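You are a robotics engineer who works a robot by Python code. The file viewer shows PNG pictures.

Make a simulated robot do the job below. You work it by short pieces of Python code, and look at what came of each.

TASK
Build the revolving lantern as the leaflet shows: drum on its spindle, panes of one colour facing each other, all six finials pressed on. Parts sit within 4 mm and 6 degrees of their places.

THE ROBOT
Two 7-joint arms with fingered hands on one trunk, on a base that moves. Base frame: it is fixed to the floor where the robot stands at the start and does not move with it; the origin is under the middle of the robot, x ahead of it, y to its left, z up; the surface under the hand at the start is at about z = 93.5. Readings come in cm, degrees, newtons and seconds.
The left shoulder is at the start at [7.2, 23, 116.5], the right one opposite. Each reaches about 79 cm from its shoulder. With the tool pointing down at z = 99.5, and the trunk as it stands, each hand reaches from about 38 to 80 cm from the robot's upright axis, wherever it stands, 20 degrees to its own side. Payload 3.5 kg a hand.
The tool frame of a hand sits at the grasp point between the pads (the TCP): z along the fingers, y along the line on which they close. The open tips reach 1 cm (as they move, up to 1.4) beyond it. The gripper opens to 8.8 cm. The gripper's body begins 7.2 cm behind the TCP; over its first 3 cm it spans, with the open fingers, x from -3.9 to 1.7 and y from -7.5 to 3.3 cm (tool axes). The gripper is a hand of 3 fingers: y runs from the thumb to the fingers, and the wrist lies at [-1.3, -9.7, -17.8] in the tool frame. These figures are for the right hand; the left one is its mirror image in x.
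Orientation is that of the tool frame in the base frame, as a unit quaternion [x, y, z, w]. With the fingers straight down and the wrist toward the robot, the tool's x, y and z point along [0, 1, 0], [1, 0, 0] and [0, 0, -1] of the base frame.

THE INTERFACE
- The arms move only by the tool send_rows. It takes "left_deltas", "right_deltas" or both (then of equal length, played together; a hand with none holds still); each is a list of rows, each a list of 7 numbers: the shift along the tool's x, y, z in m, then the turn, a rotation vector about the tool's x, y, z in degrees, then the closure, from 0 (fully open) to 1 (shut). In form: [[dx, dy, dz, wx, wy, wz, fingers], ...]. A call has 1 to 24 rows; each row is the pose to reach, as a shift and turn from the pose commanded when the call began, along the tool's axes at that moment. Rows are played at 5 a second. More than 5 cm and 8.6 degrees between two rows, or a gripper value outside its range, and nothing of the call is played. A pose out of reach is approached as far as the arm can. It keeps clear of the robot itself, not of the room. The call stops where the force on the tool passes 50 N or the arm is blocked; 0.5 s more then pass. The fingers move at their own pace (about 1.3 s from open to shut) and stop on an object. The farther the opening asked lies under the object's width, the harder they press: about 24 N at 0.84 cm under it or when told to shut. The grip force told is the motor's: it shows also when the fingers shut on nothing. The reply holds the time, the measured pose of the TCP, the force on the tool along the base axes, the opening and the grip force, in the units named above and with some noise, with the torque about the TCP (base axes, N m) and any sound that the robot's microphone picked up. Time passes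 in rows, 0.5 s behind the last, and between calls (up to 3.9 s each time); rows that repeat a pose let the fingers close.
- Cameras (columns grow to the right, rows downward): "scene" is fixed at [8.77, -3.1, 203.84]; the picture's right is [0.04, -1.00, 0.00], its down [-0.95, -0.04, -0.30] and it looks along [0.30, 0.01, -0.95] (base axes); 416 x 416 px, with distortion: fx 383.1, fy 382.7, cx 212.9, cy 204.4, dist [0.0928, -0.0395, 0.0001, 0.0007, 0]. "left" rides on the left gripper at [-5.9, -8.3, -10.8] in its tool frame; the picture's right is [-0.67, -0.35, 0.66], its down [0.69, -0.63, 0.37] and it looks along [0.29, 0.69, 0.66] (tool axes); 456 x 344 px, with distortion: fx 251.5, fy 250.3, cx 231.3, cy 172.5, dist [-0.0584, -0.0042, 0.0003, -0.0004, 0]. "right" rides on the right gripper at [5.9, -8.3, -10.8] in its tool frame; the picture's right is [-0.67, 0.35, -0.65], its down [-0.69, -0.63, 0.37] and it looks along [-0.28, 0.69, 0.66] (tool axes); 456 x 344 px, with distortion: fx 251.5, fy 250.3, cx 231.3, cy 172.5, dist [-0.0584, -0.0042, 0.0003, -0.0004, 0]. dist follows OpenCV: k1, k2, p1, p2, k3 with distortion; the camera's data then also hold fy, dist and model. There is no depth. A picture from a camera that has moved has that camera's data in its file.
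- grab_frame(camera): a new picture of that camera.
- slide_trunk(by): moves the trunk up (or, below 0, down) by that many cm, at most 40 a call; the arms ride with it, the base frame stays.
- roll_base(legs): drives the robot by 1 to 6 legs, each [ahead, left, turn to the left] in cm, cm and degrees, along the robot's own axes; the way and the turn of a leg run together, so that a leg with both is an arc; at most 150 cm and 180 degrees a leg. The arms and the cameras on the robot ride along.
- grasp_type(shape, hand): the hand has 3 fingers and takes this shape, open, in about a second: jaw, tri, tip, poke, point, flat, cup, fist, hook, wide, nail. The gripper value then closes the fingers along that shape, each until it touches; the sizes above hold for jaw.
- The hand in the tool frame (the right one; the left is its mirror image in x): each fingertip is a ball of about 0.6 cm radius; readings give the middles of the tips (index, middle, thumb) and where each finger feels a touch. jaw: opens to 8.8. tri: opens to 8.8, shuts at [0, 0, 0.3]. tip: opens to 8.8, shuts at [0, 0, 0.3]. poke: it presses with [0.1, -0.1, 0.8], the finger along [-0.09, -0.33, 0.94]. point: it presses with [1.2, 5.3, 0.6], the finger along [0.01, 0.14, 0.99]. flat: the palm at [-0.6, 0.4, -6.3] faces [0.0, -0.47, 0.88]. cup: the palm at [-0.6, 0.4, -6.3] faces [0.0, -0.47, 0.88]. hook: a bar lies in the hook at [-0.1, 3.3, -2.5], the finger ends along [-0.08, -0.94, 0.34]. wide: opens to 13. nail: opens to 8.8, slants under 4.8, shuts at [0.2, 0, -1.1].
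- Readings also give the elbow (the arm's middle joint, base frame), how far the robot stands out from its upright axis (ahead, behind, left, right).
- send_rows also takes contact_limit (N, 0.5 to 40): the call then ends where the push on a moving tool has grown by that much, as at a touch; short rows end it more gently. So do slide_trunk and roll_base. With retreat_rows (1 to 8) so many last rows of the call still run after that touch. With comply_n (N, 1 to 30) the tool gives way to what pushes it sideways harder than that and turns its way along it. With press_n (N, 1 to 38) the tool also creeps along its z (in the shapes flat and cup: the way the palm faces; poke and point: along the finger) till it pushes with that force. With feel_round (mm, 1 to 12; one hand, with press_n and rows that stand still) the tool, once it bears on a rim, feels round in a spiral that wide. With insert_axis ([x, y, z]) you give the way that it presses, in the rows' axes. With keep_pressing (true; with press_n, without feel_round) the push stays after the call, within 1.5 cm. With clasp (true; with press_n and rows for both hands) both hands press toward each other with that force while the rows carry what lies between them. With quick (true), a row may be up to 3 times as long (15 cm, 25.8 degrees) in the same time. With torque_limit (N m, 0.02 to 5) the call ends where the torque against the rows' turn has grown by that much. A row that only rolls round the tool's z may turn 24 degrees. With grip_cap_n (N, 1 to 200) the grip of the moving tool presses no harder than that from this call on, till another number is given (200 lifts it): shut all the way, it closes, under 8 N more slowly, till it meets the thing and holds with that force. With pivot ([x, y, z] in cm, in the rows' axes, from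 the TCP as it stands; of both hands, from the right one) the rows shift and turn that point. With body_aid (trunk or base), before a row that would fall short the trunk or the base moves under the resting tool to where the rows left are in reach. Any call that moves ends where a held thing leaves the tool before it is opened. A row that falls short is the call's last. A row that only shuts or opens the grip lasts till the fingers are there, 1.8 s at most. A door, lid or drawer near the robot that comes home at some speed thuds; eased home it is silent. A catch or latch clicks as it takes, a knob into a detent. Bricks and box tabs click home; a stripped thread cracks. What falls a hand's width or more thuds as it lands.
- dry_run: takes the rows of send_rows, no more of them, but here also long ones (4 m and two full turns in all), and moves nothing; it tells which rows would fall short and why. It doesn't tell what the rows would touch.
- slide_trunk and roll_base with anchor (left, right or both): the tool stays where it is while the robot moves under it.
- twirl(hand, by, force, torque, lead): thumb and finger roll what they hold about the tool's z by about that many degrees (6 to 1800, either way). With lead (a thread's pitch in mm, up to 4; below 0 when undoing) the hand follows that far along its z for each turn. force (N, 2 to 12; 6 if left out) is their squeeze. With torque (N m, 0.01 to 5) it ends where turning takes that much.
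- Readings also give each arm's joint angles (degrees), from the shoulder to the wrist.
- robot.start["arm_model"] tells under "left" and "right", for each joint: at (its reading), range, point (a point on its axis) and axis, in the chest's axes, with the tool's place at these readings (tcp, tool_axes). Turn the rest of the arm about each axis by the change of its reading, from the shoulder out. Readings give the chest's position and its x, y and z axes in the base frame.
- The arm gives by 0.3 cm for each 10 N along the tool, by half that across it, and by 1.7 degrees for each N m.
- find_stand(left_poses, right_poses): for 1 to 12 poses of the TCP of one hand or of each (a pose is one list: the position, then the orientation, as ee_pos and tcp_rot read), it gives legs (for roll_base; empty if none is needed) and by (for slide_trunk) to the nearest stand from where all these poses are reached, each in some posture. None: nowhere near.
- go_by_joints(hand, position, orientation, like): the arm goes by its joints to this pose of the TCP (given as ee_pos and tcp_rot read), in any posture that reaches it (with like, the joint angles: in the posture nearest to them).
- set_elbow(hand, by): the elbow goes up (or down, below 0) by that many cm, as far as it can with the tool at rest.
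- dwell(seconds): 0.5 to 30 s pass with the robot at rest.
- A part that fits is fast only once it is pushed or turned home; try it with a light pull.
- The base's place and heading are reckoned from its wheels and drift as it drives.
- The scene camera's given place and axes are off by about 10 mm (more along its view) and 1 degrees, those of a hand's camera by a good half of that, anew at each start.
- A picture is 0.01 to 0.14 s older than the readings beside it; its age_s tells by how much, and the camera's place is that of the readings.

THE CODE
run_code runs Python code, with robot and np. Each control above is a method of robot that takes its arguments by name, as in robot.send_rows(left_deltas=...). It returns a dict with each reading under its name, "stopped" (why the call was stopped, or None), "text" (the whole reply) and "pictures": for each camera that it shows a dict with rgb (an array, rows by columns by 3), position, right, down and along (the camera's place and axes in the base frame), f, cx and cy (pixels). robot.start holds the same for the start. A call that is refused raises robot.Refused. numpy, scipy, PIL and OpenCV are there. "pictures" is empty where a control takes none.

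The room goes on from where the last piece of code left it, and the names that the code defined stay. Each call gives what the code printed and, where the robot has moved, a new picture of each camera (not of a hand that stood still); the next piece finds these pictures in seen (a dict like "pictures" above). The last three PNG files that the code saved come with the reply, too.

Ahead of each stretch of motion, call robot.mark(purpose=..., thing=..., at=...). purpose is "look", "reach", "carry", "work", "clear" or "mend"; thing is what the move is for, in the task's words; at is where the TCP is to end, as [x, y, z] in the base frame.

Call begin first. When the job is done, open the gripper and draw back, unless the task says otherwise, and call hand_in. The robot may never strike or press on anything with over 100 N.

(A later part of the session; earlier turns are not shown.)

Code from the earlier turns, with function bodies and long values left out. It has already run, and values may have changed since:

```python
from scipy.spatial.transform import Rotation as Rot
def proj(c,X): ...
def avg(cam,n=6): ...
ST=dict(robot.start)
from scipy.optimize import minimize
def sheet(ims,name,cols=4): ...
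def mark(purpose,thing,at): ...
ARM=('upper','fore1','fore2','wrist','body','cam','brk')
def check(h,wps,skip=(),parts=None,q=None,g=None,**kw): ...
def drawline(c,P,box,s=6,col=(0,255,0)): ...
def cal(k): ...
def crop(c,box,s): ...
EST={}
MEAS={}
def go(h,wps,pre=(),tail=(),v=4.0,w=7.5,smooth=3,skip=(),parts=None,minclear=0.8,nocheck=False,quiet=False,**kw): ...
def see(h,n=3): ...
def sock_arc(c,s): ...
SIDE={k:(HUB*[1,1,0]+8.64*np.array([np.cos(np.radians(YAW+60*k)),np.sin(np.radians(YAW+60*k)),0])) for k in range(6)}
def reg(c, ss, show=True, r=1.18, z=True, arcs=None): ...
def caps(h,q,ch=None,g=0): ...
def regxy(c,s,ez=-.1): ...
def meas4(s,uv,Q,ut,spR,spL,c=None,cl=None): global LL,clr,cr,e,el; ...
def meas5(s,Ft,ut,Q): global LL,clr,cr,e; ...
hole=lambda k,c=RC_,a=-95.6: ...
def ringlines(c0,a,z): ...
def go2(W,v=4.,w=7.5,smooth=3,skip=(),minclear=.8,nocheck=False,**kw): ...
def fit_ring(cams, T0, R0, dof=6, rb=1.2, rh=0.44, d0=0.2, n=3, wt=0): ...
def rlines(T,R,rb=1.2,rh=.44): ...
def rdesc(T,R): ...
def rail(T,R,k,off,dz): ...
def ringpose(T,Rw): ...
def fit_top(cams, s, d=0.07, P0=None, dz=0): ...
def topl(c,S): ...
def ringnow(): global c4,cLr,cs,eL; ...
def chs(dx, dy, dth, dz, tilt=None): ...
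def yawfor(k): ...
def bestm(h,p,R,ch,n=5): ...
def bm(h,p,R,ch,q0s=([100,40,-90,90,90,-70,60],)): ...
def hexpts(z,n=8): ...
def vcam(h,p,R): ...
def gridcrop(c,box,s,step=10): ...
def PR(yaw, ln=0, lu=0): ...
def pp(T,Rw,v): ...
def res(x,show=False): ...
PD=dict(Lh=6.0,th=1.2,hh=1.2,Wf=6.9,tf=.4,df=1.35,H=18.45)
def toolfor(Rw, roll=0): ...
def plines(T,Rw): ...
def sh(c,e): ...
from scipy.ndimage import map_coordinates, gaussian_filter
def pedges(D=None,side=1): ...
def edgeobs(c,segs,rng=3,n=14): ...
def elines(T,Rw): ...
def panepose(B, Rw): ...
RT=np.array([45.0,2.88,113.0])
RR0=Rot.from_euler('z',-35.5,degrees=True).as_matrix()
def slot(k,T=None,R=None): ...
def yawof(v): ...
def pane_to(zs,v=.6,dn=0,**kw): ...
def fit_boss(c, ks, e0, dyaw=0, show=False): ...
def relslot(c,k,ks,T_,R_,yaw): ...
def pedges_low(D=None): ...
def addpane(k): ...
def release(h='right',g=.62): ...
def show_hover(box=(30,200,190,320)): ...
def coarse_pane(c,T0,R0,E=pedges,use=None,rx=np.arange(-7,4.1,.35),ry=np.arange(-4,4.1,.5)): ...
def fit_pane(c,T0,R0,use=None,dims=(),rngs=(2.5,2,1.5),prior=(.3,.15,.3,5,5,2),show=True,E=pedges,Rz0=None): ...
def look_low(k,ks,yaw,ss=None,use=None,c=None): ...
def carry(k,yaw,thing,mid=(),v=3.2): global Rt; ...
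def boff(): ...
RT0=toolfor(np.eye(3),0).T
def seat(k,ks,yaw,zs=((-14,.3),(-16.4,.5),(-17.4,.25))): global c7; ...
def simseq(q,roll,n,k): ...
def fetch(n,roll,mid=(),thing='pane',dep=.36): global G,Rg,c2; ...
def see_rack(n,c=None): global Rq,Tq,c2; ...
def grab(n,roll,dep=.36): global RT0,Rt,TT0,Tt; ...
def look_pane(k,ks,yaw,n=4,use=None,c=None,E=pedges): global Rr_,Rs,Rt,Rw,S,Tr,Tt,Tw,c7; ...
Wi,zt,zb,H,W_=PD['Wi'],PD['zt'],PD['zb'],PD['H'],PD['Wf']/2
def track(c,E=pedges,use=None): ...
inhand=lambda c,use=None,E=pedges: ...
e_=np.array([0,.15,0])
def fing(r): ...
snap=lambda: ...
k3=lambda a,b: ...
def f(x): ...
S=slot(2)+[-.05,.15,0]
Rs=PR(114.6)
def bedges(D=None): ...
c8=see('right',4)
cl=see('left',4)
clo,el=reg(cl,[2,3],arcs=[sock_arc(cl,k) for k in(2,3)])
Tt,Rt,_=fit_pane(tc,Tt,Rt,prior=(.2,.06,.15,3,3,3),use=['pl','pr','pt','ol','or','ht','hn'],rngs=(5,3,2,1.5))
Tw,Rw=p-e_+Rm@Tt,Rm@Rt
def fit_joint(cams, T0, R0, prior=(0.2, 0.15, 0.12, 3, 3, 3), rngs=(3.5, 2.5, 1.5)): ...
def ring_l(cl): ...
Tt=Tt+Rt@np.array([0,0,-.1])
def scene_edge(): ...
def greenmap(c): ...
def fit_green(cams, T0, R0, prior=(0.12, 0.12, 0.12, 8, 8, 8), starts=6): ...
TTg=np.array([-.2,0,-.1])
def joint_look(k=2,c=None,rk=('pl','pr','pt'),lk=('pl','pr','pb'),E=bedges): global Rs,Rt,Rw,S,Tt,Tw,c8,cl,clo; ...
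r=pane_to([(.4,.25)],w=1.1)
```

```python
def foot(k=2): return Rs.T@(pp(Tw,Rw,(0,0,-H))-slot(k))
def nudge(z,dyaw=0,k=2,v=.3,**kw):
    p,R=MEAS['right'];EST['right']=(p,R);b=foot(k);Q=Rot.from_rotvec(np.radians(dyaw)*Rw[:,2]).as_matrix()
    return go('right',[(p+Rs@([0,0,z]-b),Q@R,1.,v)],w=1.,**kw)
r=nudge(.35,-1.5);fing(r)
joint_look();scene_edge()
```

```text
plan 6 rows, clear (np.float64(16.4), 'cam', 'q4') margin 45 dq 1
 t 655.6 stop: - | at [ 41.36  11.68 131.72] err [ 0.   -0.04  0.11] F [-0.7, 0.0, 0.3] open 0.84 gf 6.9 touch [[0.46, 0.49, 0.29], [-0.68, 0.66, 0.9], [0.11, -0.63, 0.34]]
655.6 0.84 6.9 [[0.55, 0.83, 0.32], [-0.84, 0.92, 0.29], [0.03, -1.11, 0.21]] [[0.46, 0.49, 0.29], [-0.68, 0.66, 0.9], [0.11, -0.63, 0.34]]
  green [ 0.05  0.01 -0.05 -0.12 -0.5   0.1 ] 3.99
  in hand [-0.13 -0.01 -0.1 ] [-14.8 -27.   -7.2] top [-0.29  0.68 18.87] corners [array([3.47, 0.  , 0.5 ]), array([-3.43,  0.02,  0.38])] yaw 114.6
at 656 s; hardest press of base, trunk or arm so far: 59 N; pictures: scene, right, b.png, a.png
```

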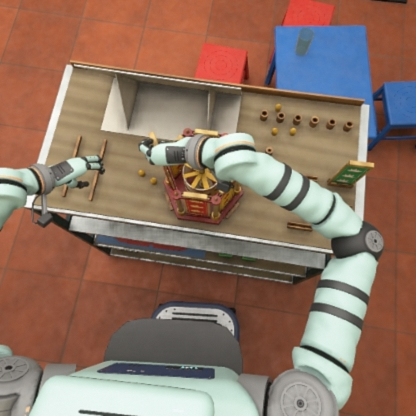

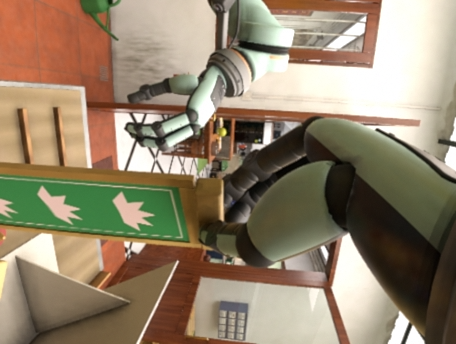

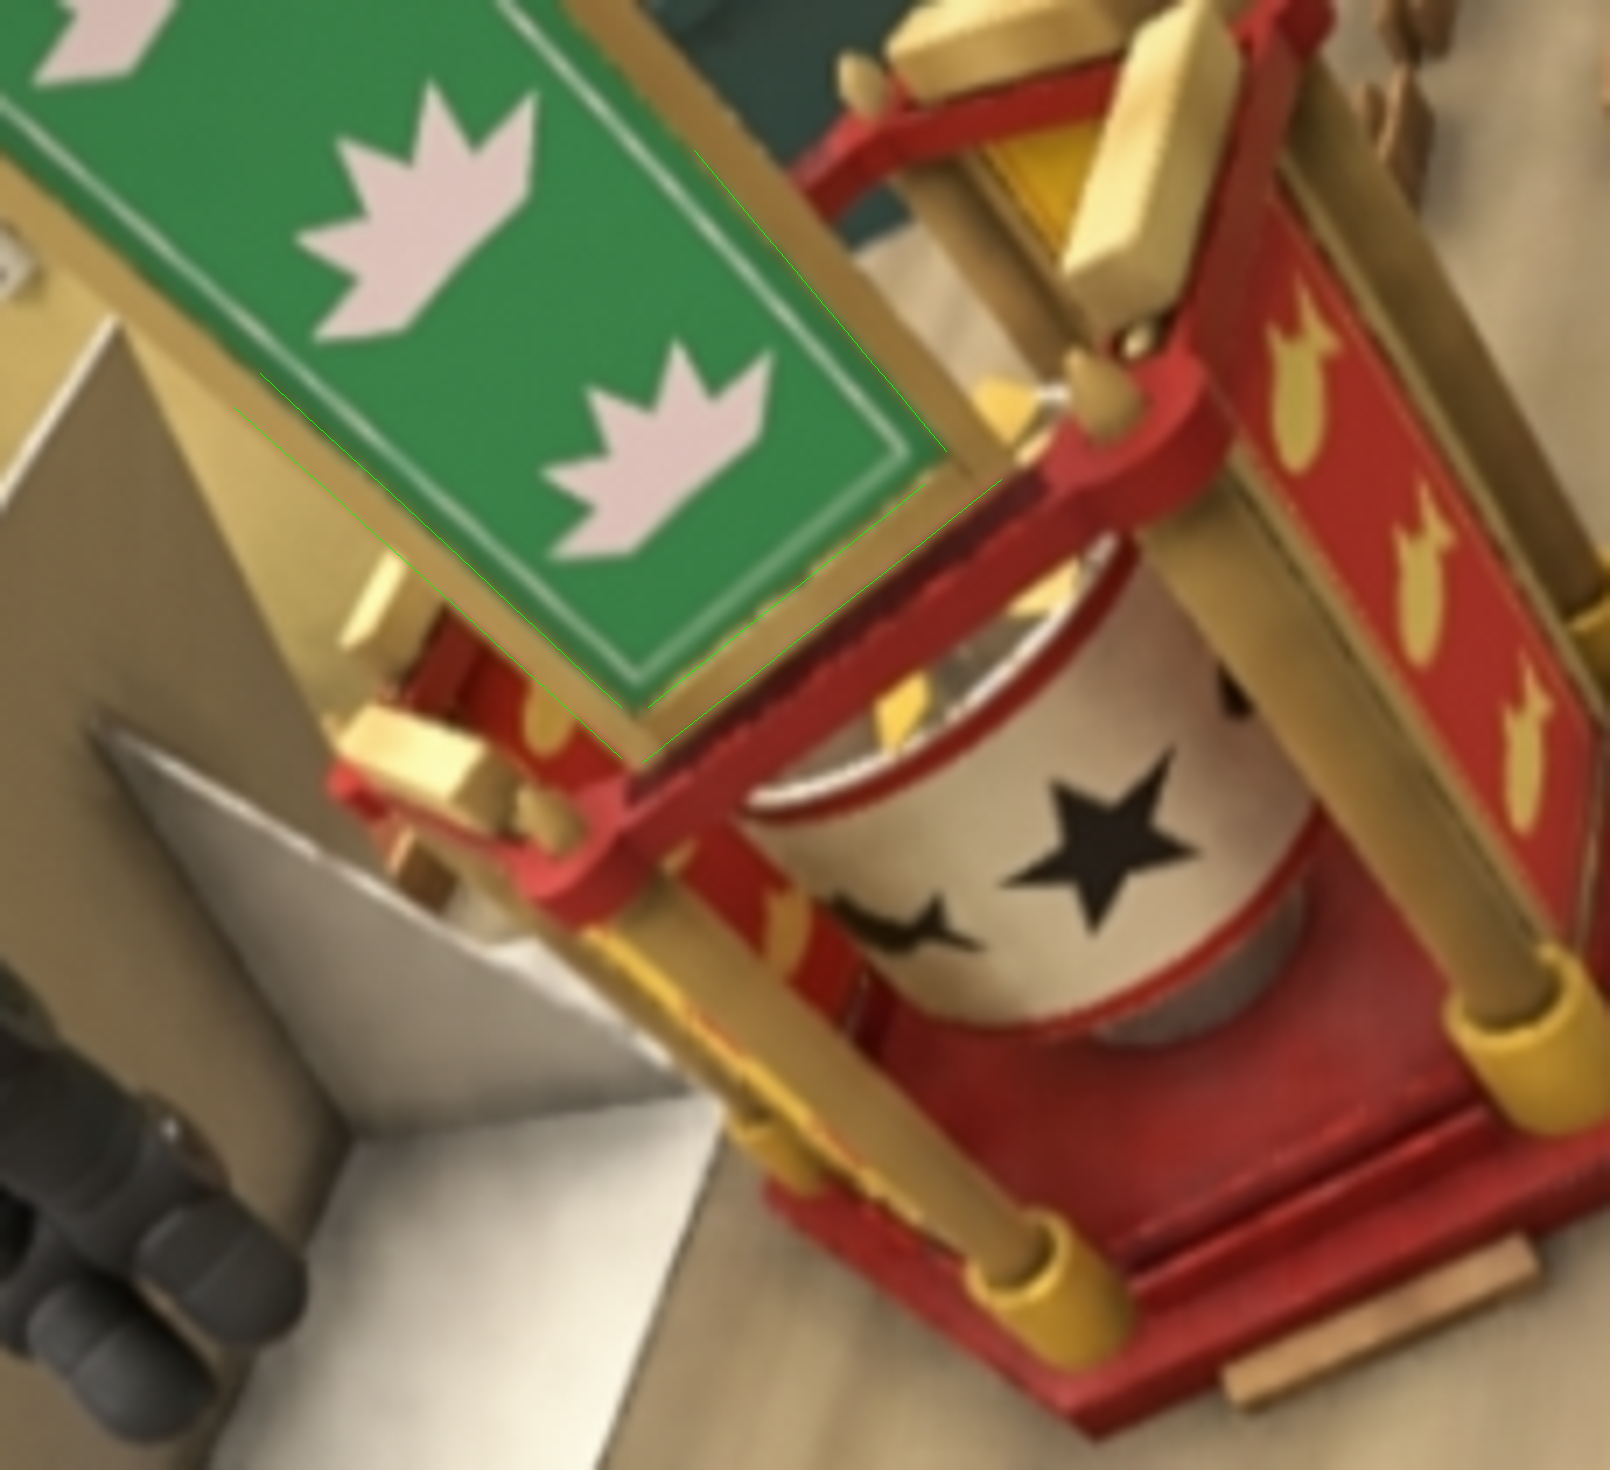

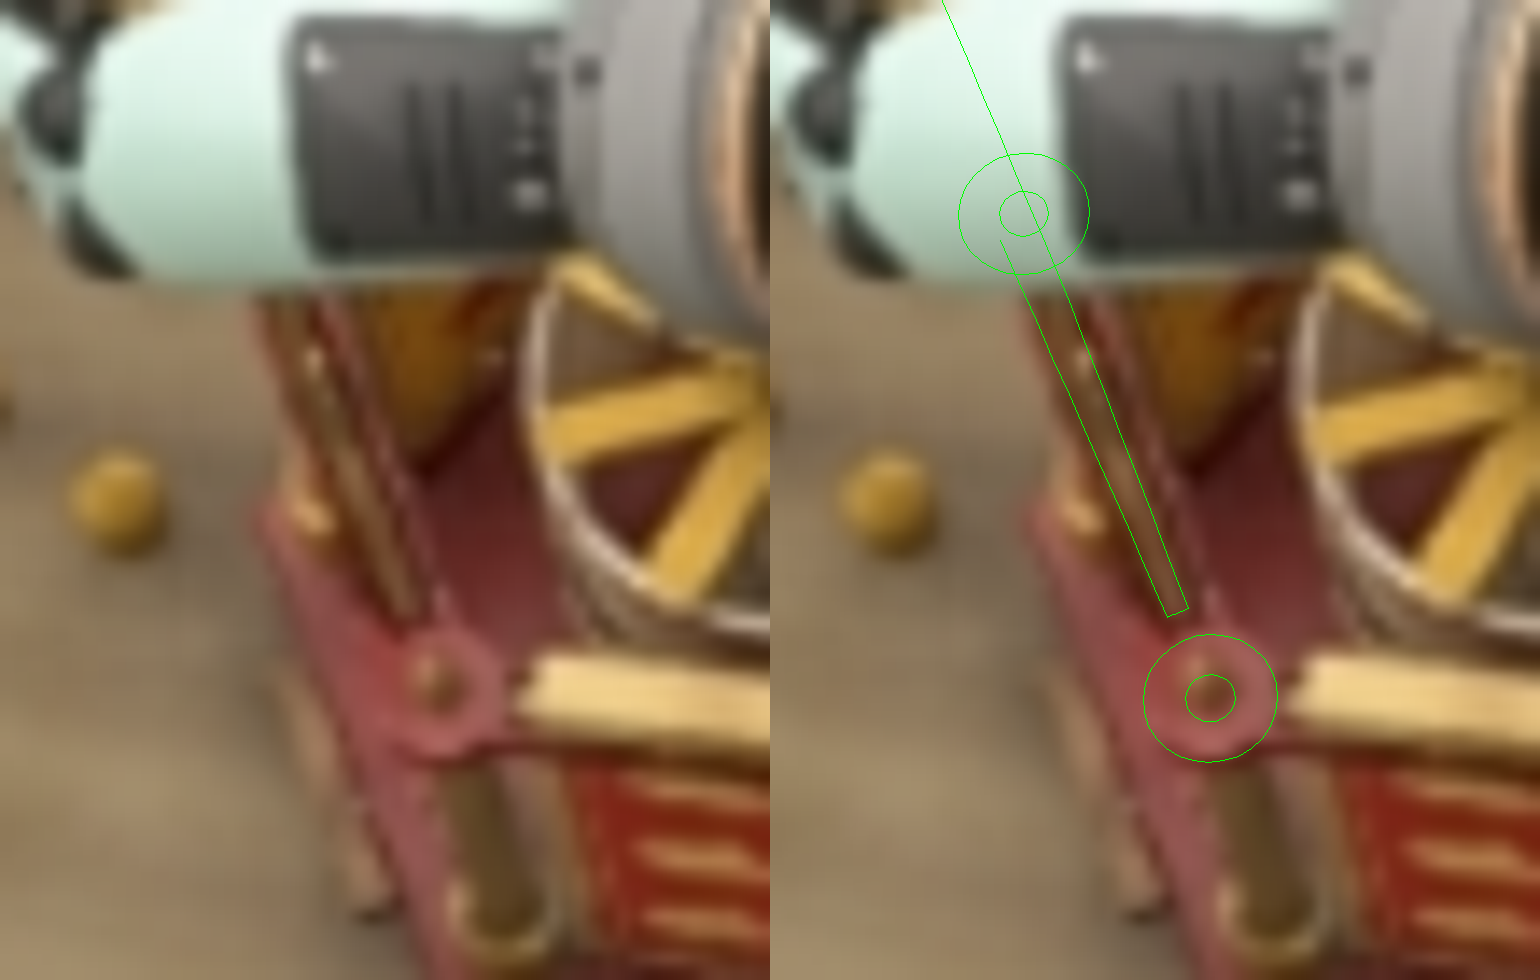

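```python
p,R=EST['right'];mark('carry','green pane',SIDE[2]+[0,0,114.2])
r=go('right',[(p-2.1*Rw[:,2],R,1.,.35)],contact_limit=2);fing(r)
joint_look(lk=('pl','pr'));scene_edge()
```

```text
plan 8 rows, clear (np.float64(14.3), 'cam', 'q4') margin 44 dq 1
 t 657.6 stop: - | at [ 41.39  11.61 129.45] err [ 0.04 -0.01 -0.09] F [0.0, 0.3, -0.1] open 0.84 gf 7.2 touch [[0.51, 0.48, 0.28], [-0.67, 0.67, 0.95], [0.05, -0.66, 0.22]]
657.6 0.84 7.2 [[0.55, 0.83, 0.32], [-0.84, 0.92, 0.29], [0.03, -1.11, 0.21]] [[0.51, 0.48, 0.28], [-0.67, 0.67, 0.95], [0.05, -0.66, 0.22]]
  green [ 0.02  0.03 -0.1  -0.02 -0.1   0.35] 3.01
  in hand [-0.11 -0.   -0.04] [-15.  -27.   -6.9] top [-0.32  0.62 16.56] corners [array([ 3.51,  0.01, -1.81]), array([-3.39, -0.03, -1.95])] yaw 114.2
at 658 s; hardest press of base, trunk or arm so far: 59 N; pictures: scene, right, b.png, a.png
```

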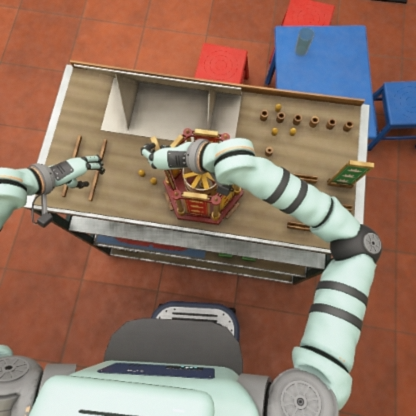

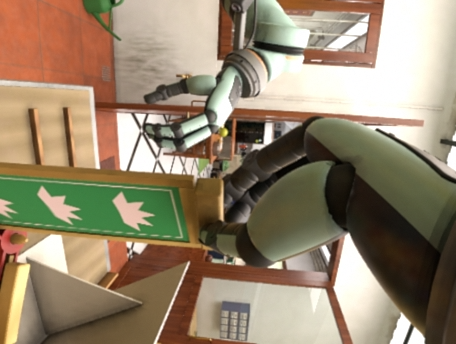

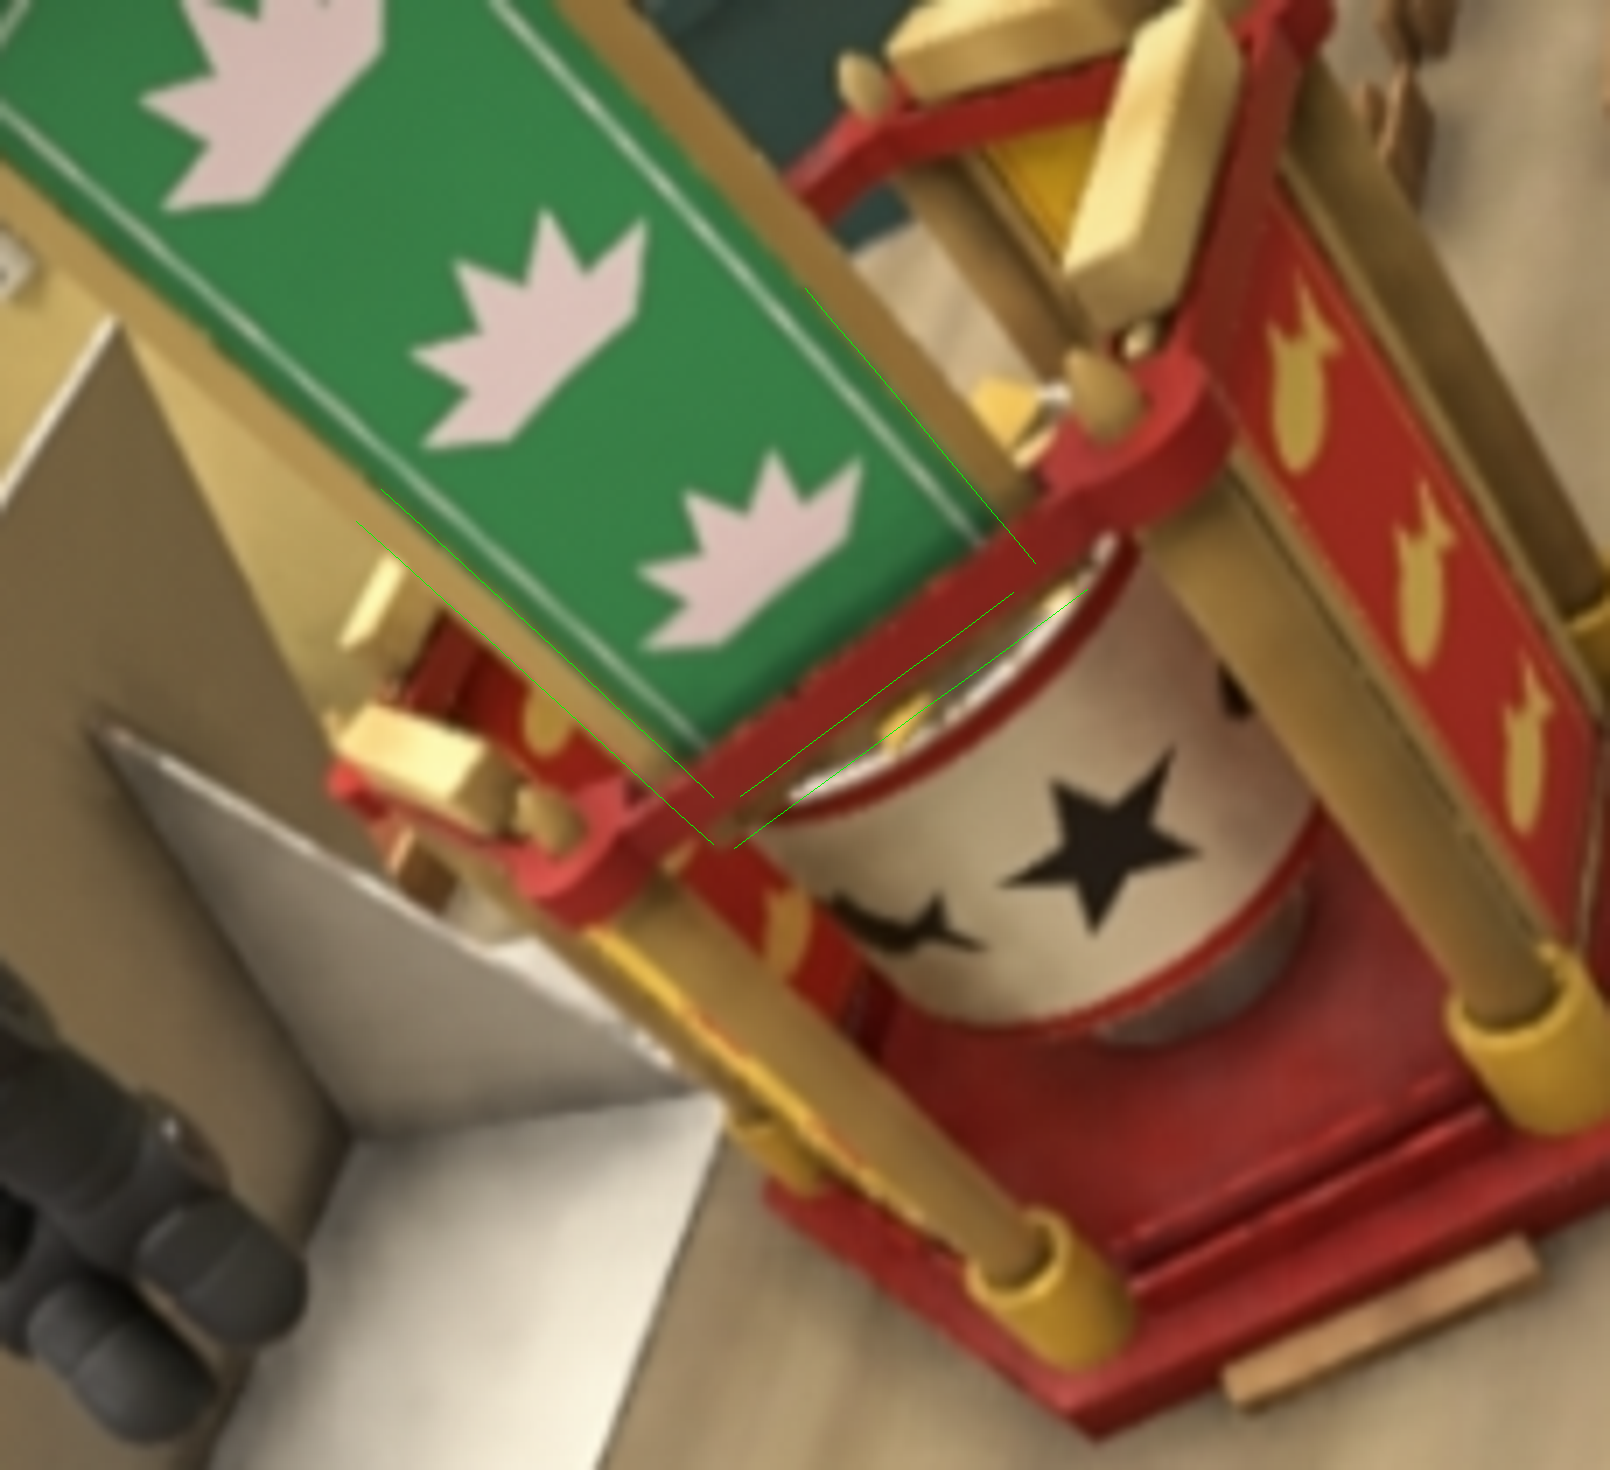

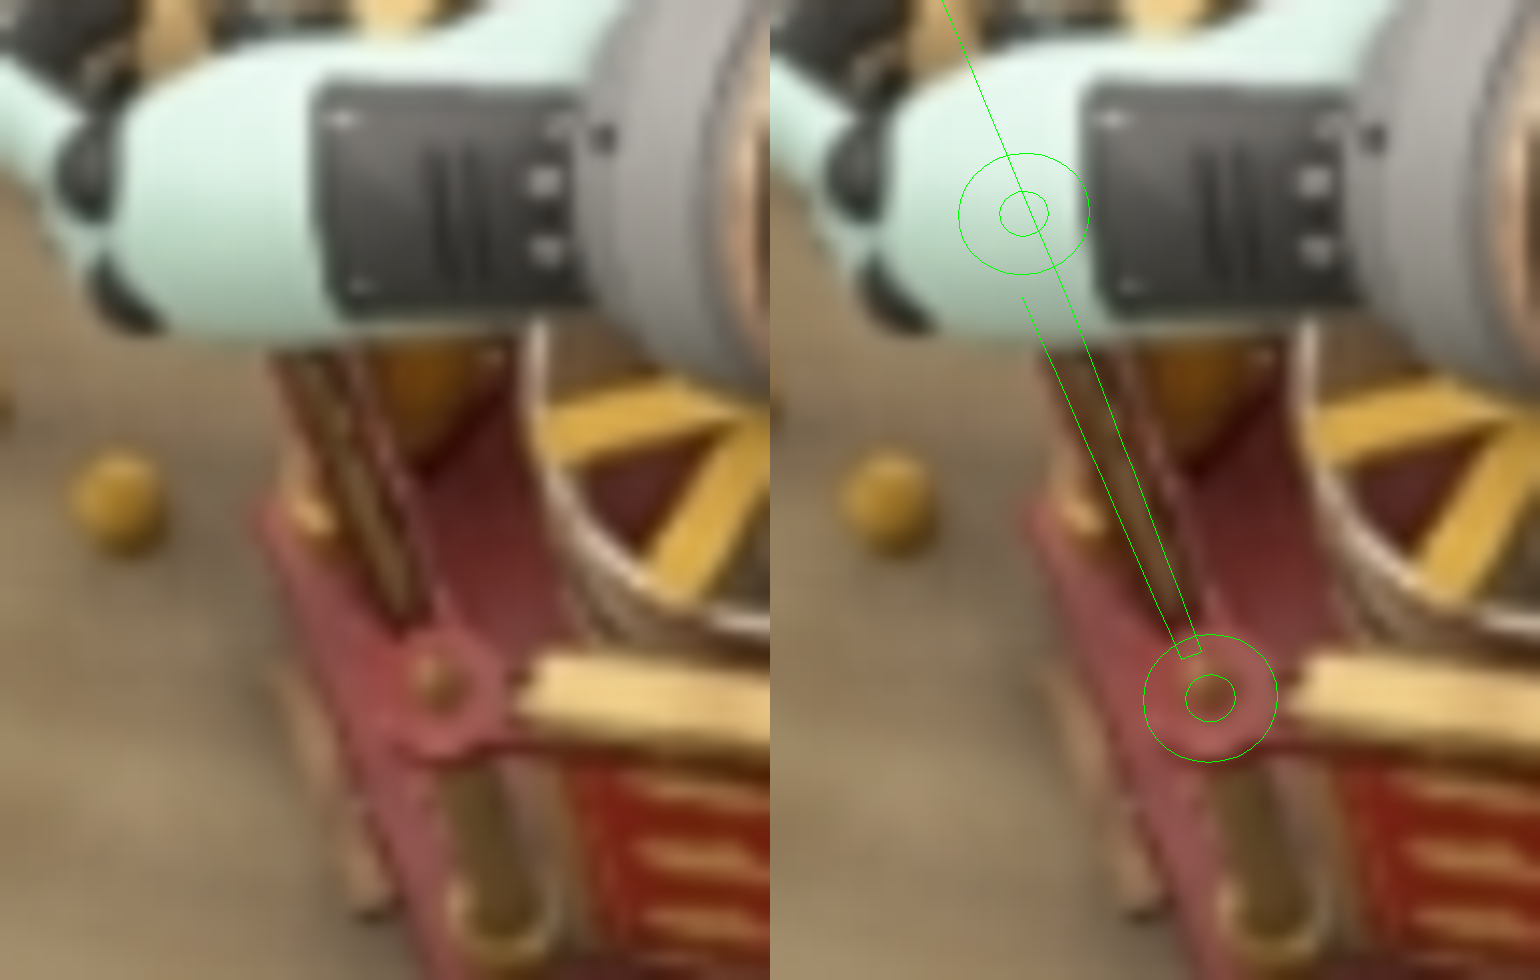

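```python
q=np.array(ST['right_joint angles'])
for z in(-13,-14.5,-16.3): 
    pz,Rz_=panepose(S+[0,0,z],Rs);q,_,_=check('right',[(pz,Rz_,1.)],q=q,parts=ARM);print(z,{k:(a.round(1).tolist(),b.round(1).tolist(),r_) for k,(a,b,r_) in caps('right',q).items() if k in('cam','brk','body')})
r=pane_to([(-5,.6),(-12.8,1.2)],contact_limit=2,skip=('ring',));fing(r)
def bedges_low(D=None):
    D=D or PD;W,f,Wi,H,zb=D['Wf']/2,D['tf']/2,D['Wi'],D['H'],D['zb']
    return {'pl':((Wi,f,-9),(Wi,f,-zb+.3),1),'pr':((-Wi,0,-9),(-Wi,0,-zb+.3),1),'pb':((Wi-.5,0,-zb),(-Wi+.3,0,-zb),1),'pt':((Wi-.3,f,-D['zt']),(-Wi+.3,f,-D['zt']),1),'or':((-W,f,-10),(-W,f,-H+.3),.6),'ob':((W-.2,f,-H),(-W+.2,f,-H),.6)}
joint_look(rk=('pt',),lk=('pl','pr','pb','pt'),E=bedges_low);crop(c8,(0,100,300,330),5).save('a.png')
```

```text
check right rows 5 ikerr 0.00 margin 43 dq 5 clear (np.float64(3.0), 'cam', 'q4') q [ 54.  36. -48.  99.  94. -43. -56.] elbow [ 19. -29. 122.]
-13 {'body': ([36.3, -0.6, 126.3], [37.8, 5.0, 124.0], 3.6), 'cam': ([33.5, -1.6, 119.0], [32.9, -3.3, 119.2], 2.4), 'brk': ([32.9, -3.3, 119.2], [36.3, -0.6, 126.3], 1.2)}
check right rows 3 ikerr 0.00 margin 45 dq 1 clear (np.float64(1.7), 'cam', 'q4') q [ 52.  35. -48.  98.  93. -42. -58.] elbow [ 19. -29. 122.]
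-14.5 {'body': ([36.3, -0.6, 124.8], [37.8, 5.0, 122.5], 3.6), 'cam': ([33.5, -1.6, 117.5], [32.9, -3.3, 117.7], 2.4), 'brk': ([32.9, -3.3, 117.7], [36.3, -0.6, 124.8], 1.2)}
check right rows 3 ikerr 0.01 margin 46 dq 1 clear (np.float64(0.5), 'cam', 'q4') q [ 51.  34. -48.  97.  93. -41. -61.] elbow [ 18. -29. 121.]
-16.3 {'body': ([36.3, -0.6, 123.0], [37.8, 5.0, 120.7], 3.6), 'cam': ([33.5, -1.6, 115.7], [32.9, -3.3, 115.9], 2.4), 'brk': ([32.9, -3.3, 115.9], [36.3, -0.6, 123.0], 1.2)}
plan 14 rows, clear (np.float64(3.1), 'cam', 'q4') margin 43 dq 2
 t 662.6 stop: - | at [ 41.54  10.78 118.63] err [ 0.18 -0.14  0.09] F [0.0, 0.9, -1.1] open 0.82 gf 6.5 touch [[0.55, 0.39, 0.37], [-0.75, 0.6, 0.92], [0.07, -0.66, 0.28]]
662.6 0.82 6.5 [[0.55, 0.83, 0.32], [-0.91, 0.72, 0.27], [0.03, -1.11, 0.21]] [[0.55, 0.39, 0.37], [-0.75, 0.6, 0.92], [0.07, -0.66, 0.28]]
  green [-0.01  0.05 -0.16  1.09 -0.74 -2.34] 3.76
  in hand [-0.09  0.    0.02] [-13.4 -28.1  -8.8] top [-0.14 -0.18  5.68] corners [array([  3.59,  -0.02, -12.71]), array([ -3.31,   0.29, -12.81])] yaw 117.1
at 663 s; hardest press of base, trunk or arm so far: 59 N; pictures: scene, right, b.png, a.png
```

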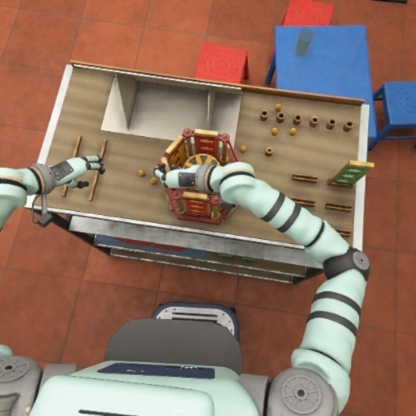

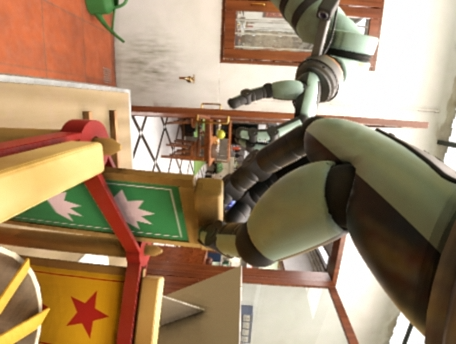

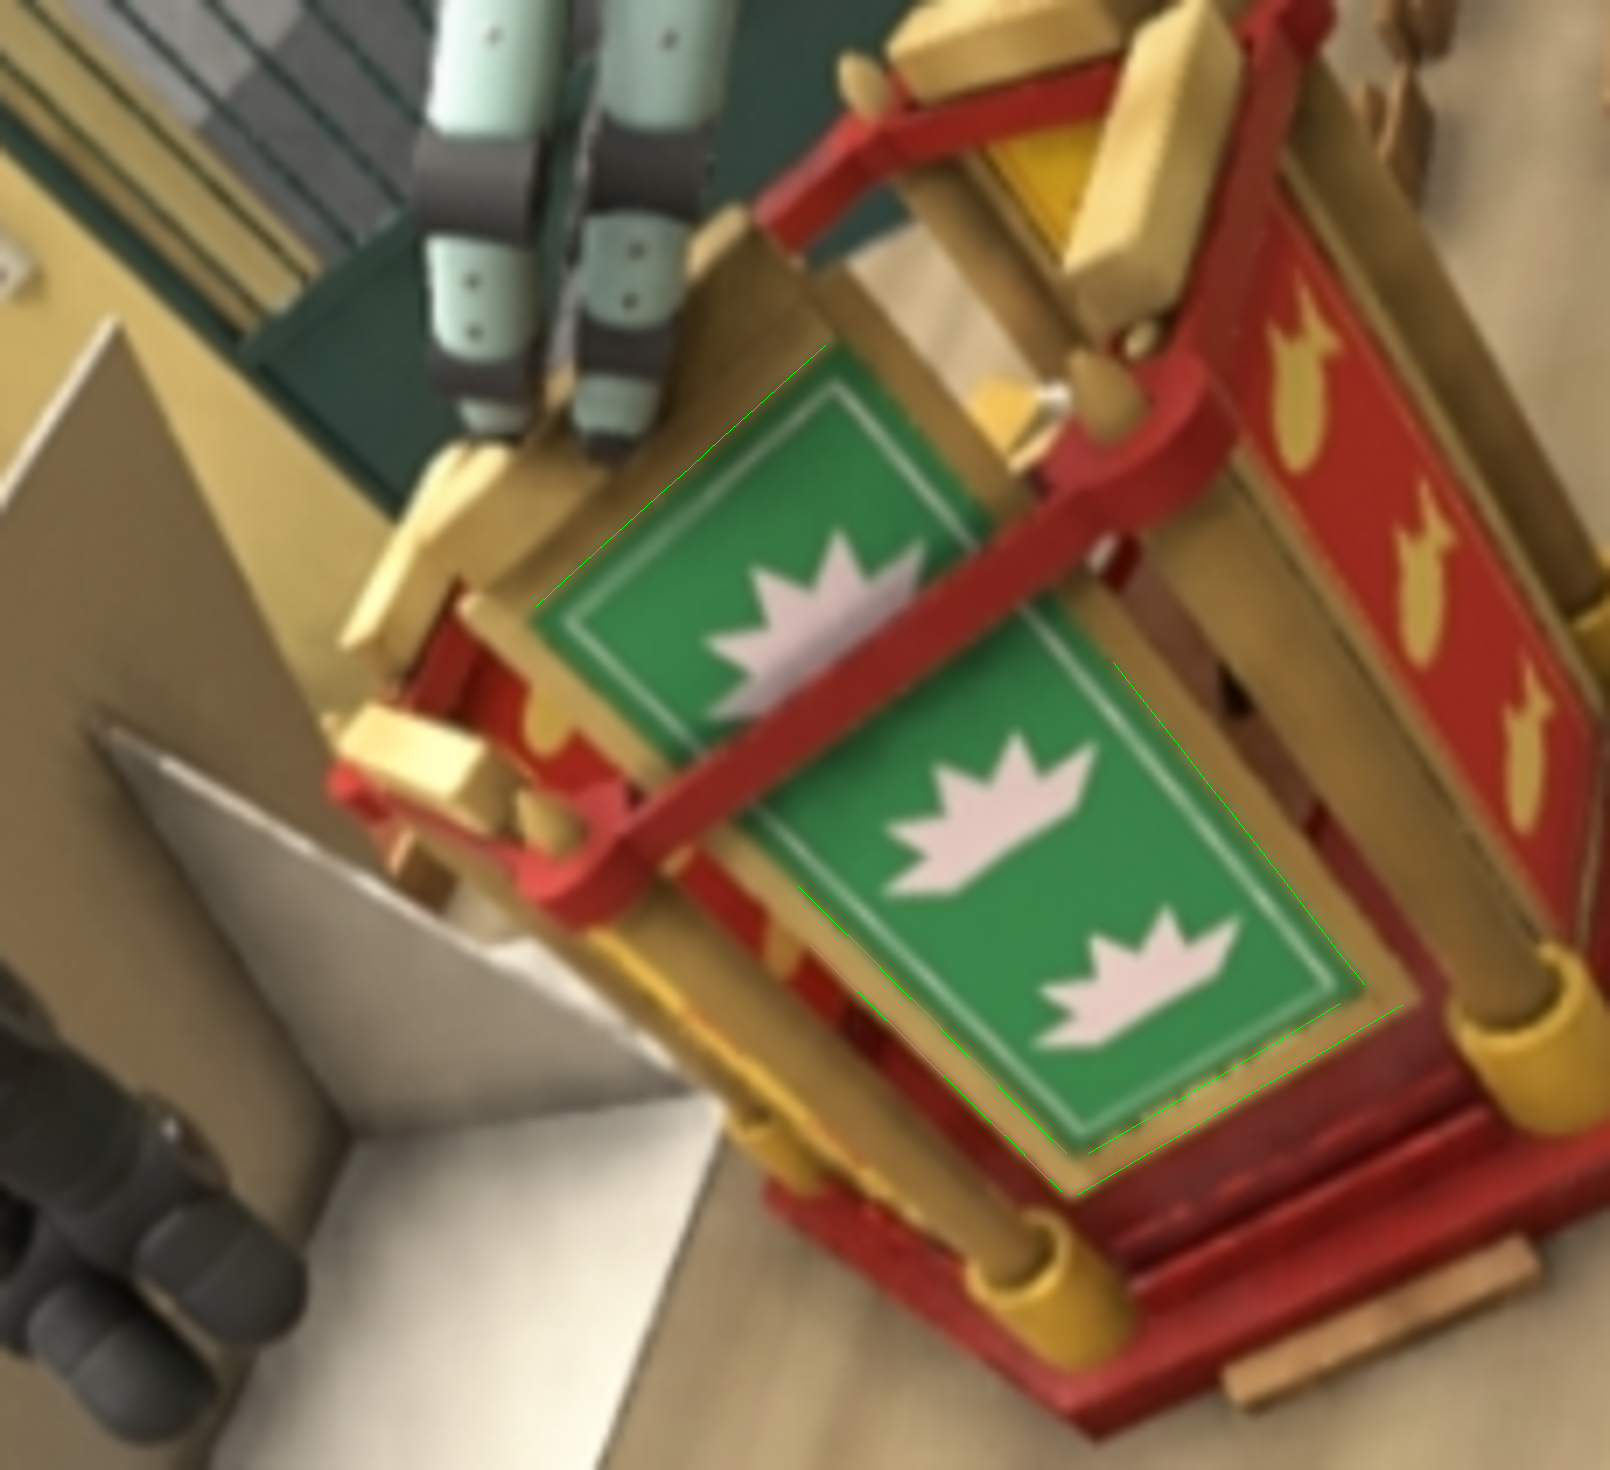

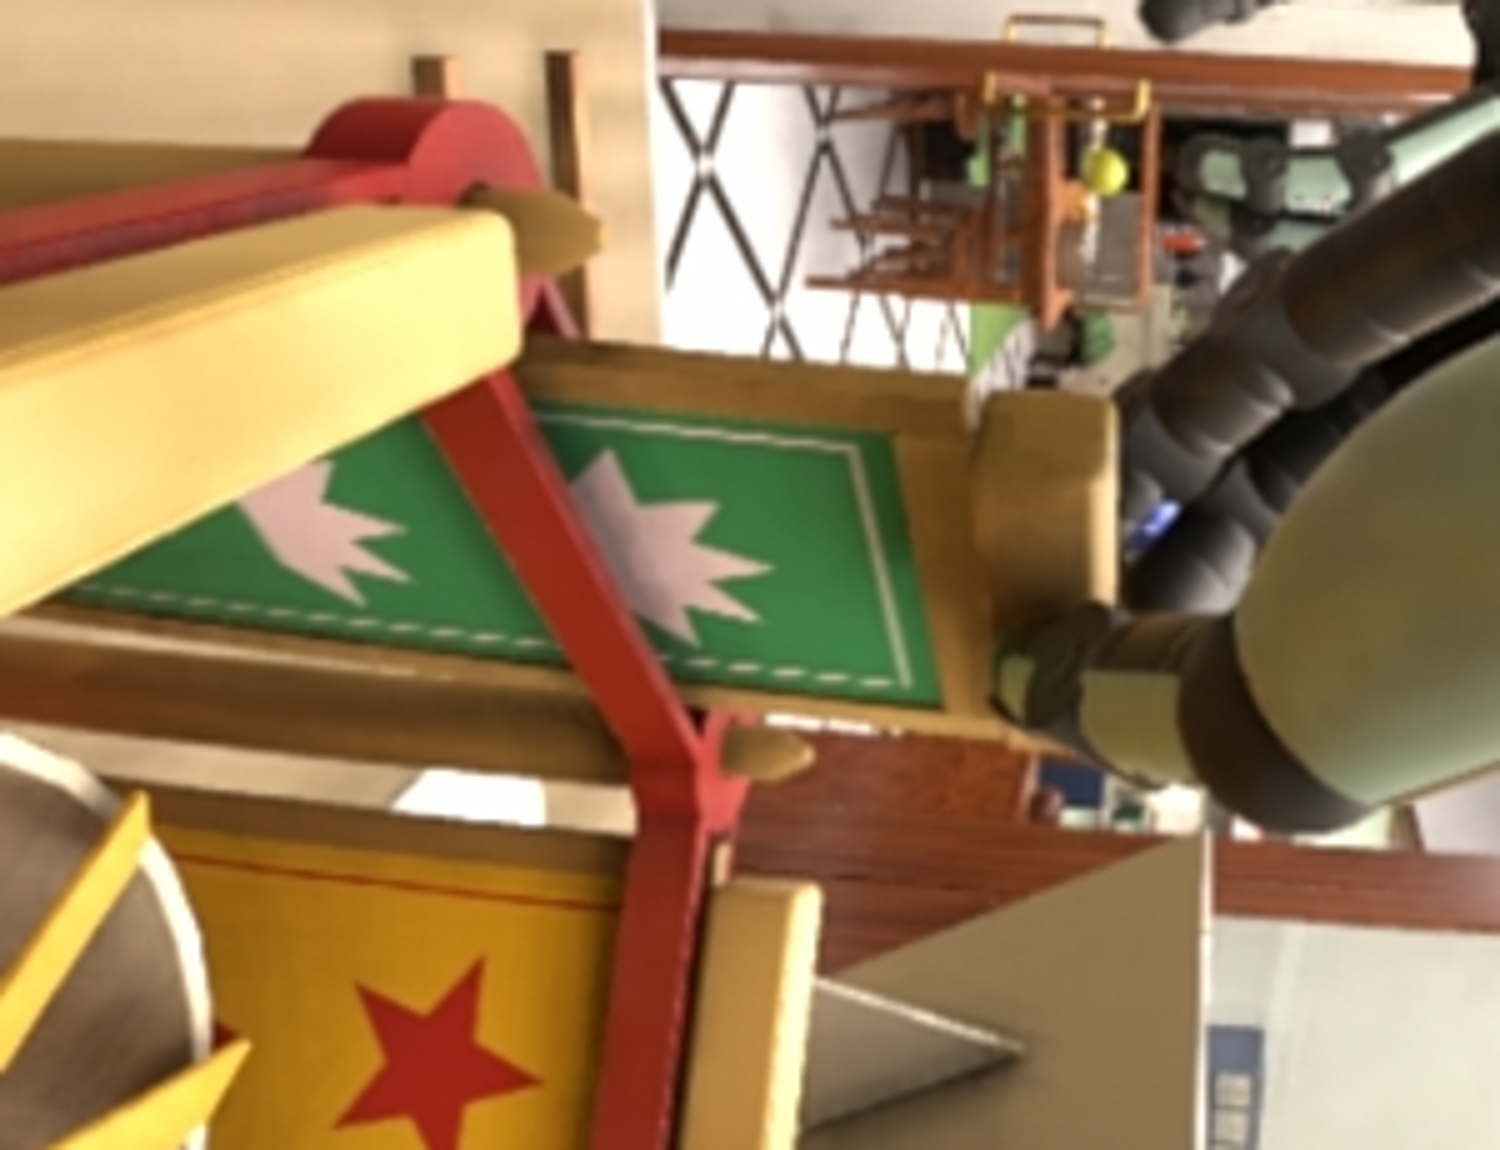

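```python
r=pane_to([(-13.6,.25),(-15.3,.4)],contact_limit=2,skip=('ring',),w=1.);fing(r)
joint_look(rk=('pt',),lk=('pl','pr','pb','pt'),E=bedges_low)
```

```text
plan 10 rows, clear (np.float64(1.5), 'cam', 'q4') margin 43 dq 2
 t 665.5 stop: - | at [ 41.23  11.03 116.05] err [-0.11  0.14 -0.05] F [-1.0, 0.0, 0.2] open 0.81 gf 6.3 touch [[0.47, 0.41, 0.3], [-0.63, 0.64, 0.85], [0.11, -0.67, 0.29]]
665.5 0.81 6.3 [[0.55, 0.83, 0.32], [-0.91, 0.72, 0.27], [0.03, -1.11, 0.21]] [[0.47, 0.41, 0.3], [-0.63, 0.64, 0.85], [0.11, -0.67, 0.29]]
  green [-0.06  0.11 -0.2  -0.31 -0.44 -0.35] 3.61
  in hand [-0.07  0.06  0.09] [-13.6 -28.6  -9.2] top [-0.    0.24  3.06] corners [array([  3.6 ,   0.14, -15.36]), array([ -3.3 ,   0.15, -15.42])] yaw 114.6
at 665 s; hardest press of base, trunk or arm so far: 59 N; pictures: scene, right, b.png
```

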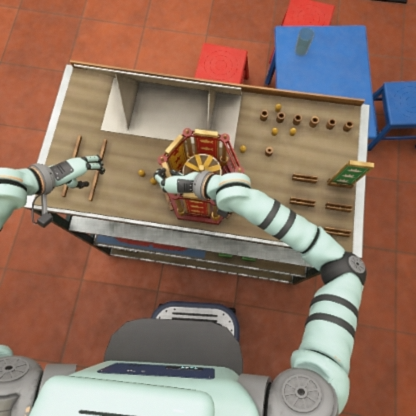

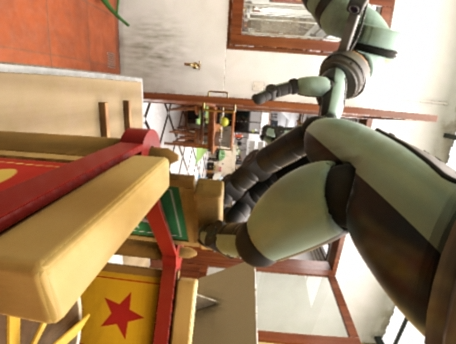

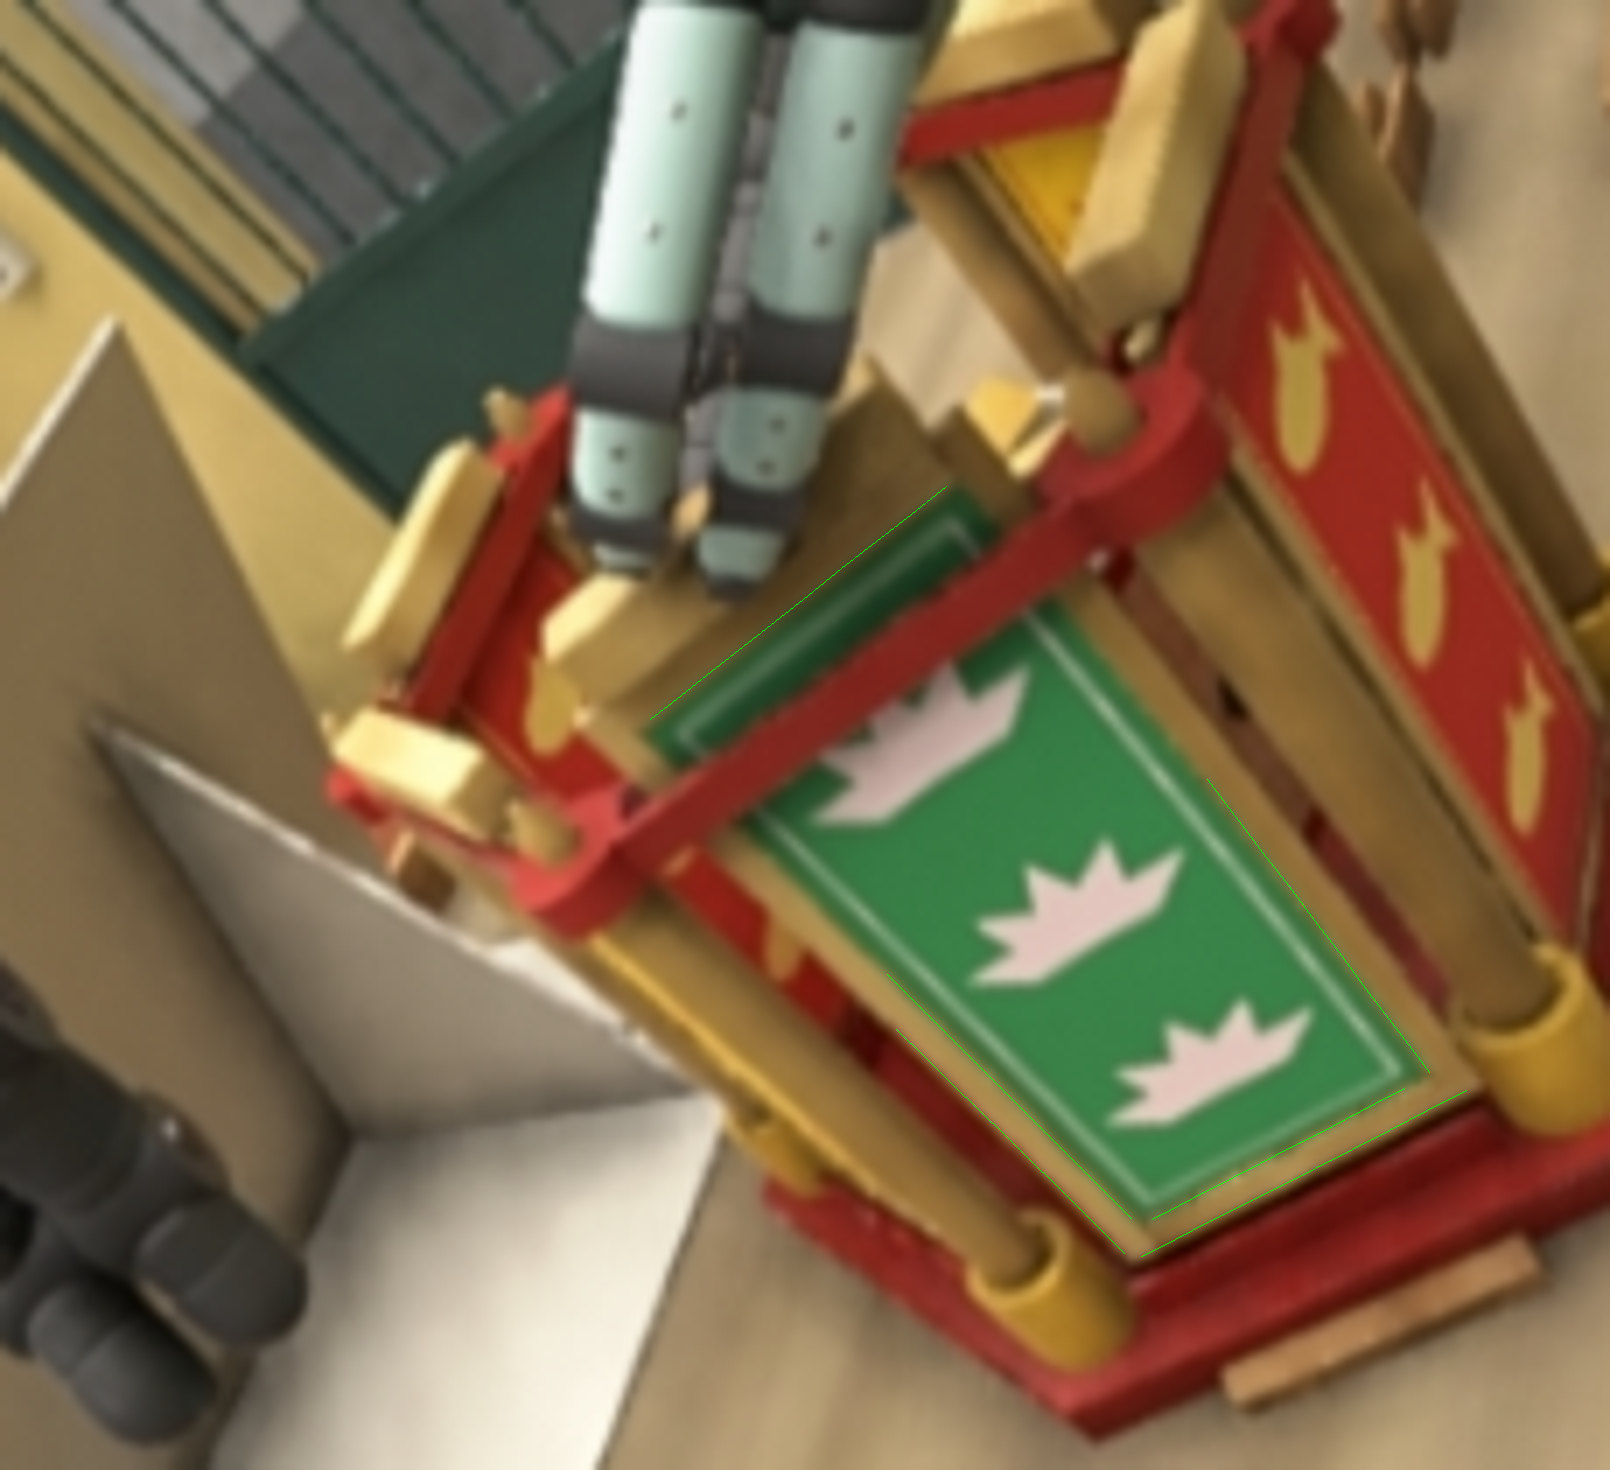

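```python
p,R=MEAS['right'];EST['right']=(p,R)
r=go('right',[(p+Rs@[-.1,-.15,-.5],R,1.,.2),(p+Rs@[-.1,-.15,-1.75],R,1.,.25)],contact_limit=1.8,nocheck=True);fing(r)
joint_look(rk=(),lk=('pl','pr','pb'),E=bedges_low) if False else None
cl=see('left',4);crop(cl,(190,0,420,210),7).save('b.png');print(r['right_ft_torque'])
```

```text
t 667.4 stop: stopped in row 7 (right hand): the force on the tool changed by as much as  | at [ 41.36  10.99 115.28] err [-0.02  0.05  0.98] F [-0.2, 0.7, -0.1] open 0.82 gf 6.6 touch [[0.5, 0.44, 0.34], [-0.64, 0.5, 0.84], [0.04, -0.75, 0.29]]
667.4 0.82 6.6 [[0.55, 0.83, 0.32], [-0.91, 0.72, 0.27], [0.03, -1.11, 0.21]] [[0.5, 0.44, 0.34], [-0.64, 0.5, 0.84], [0.04, -0.75, 0.29]]
[0.0, -0.01, -0.02]
at 667 s; hardest press of base, trunk or arm so far: 59 N; pictures: scene, right, b.png
```

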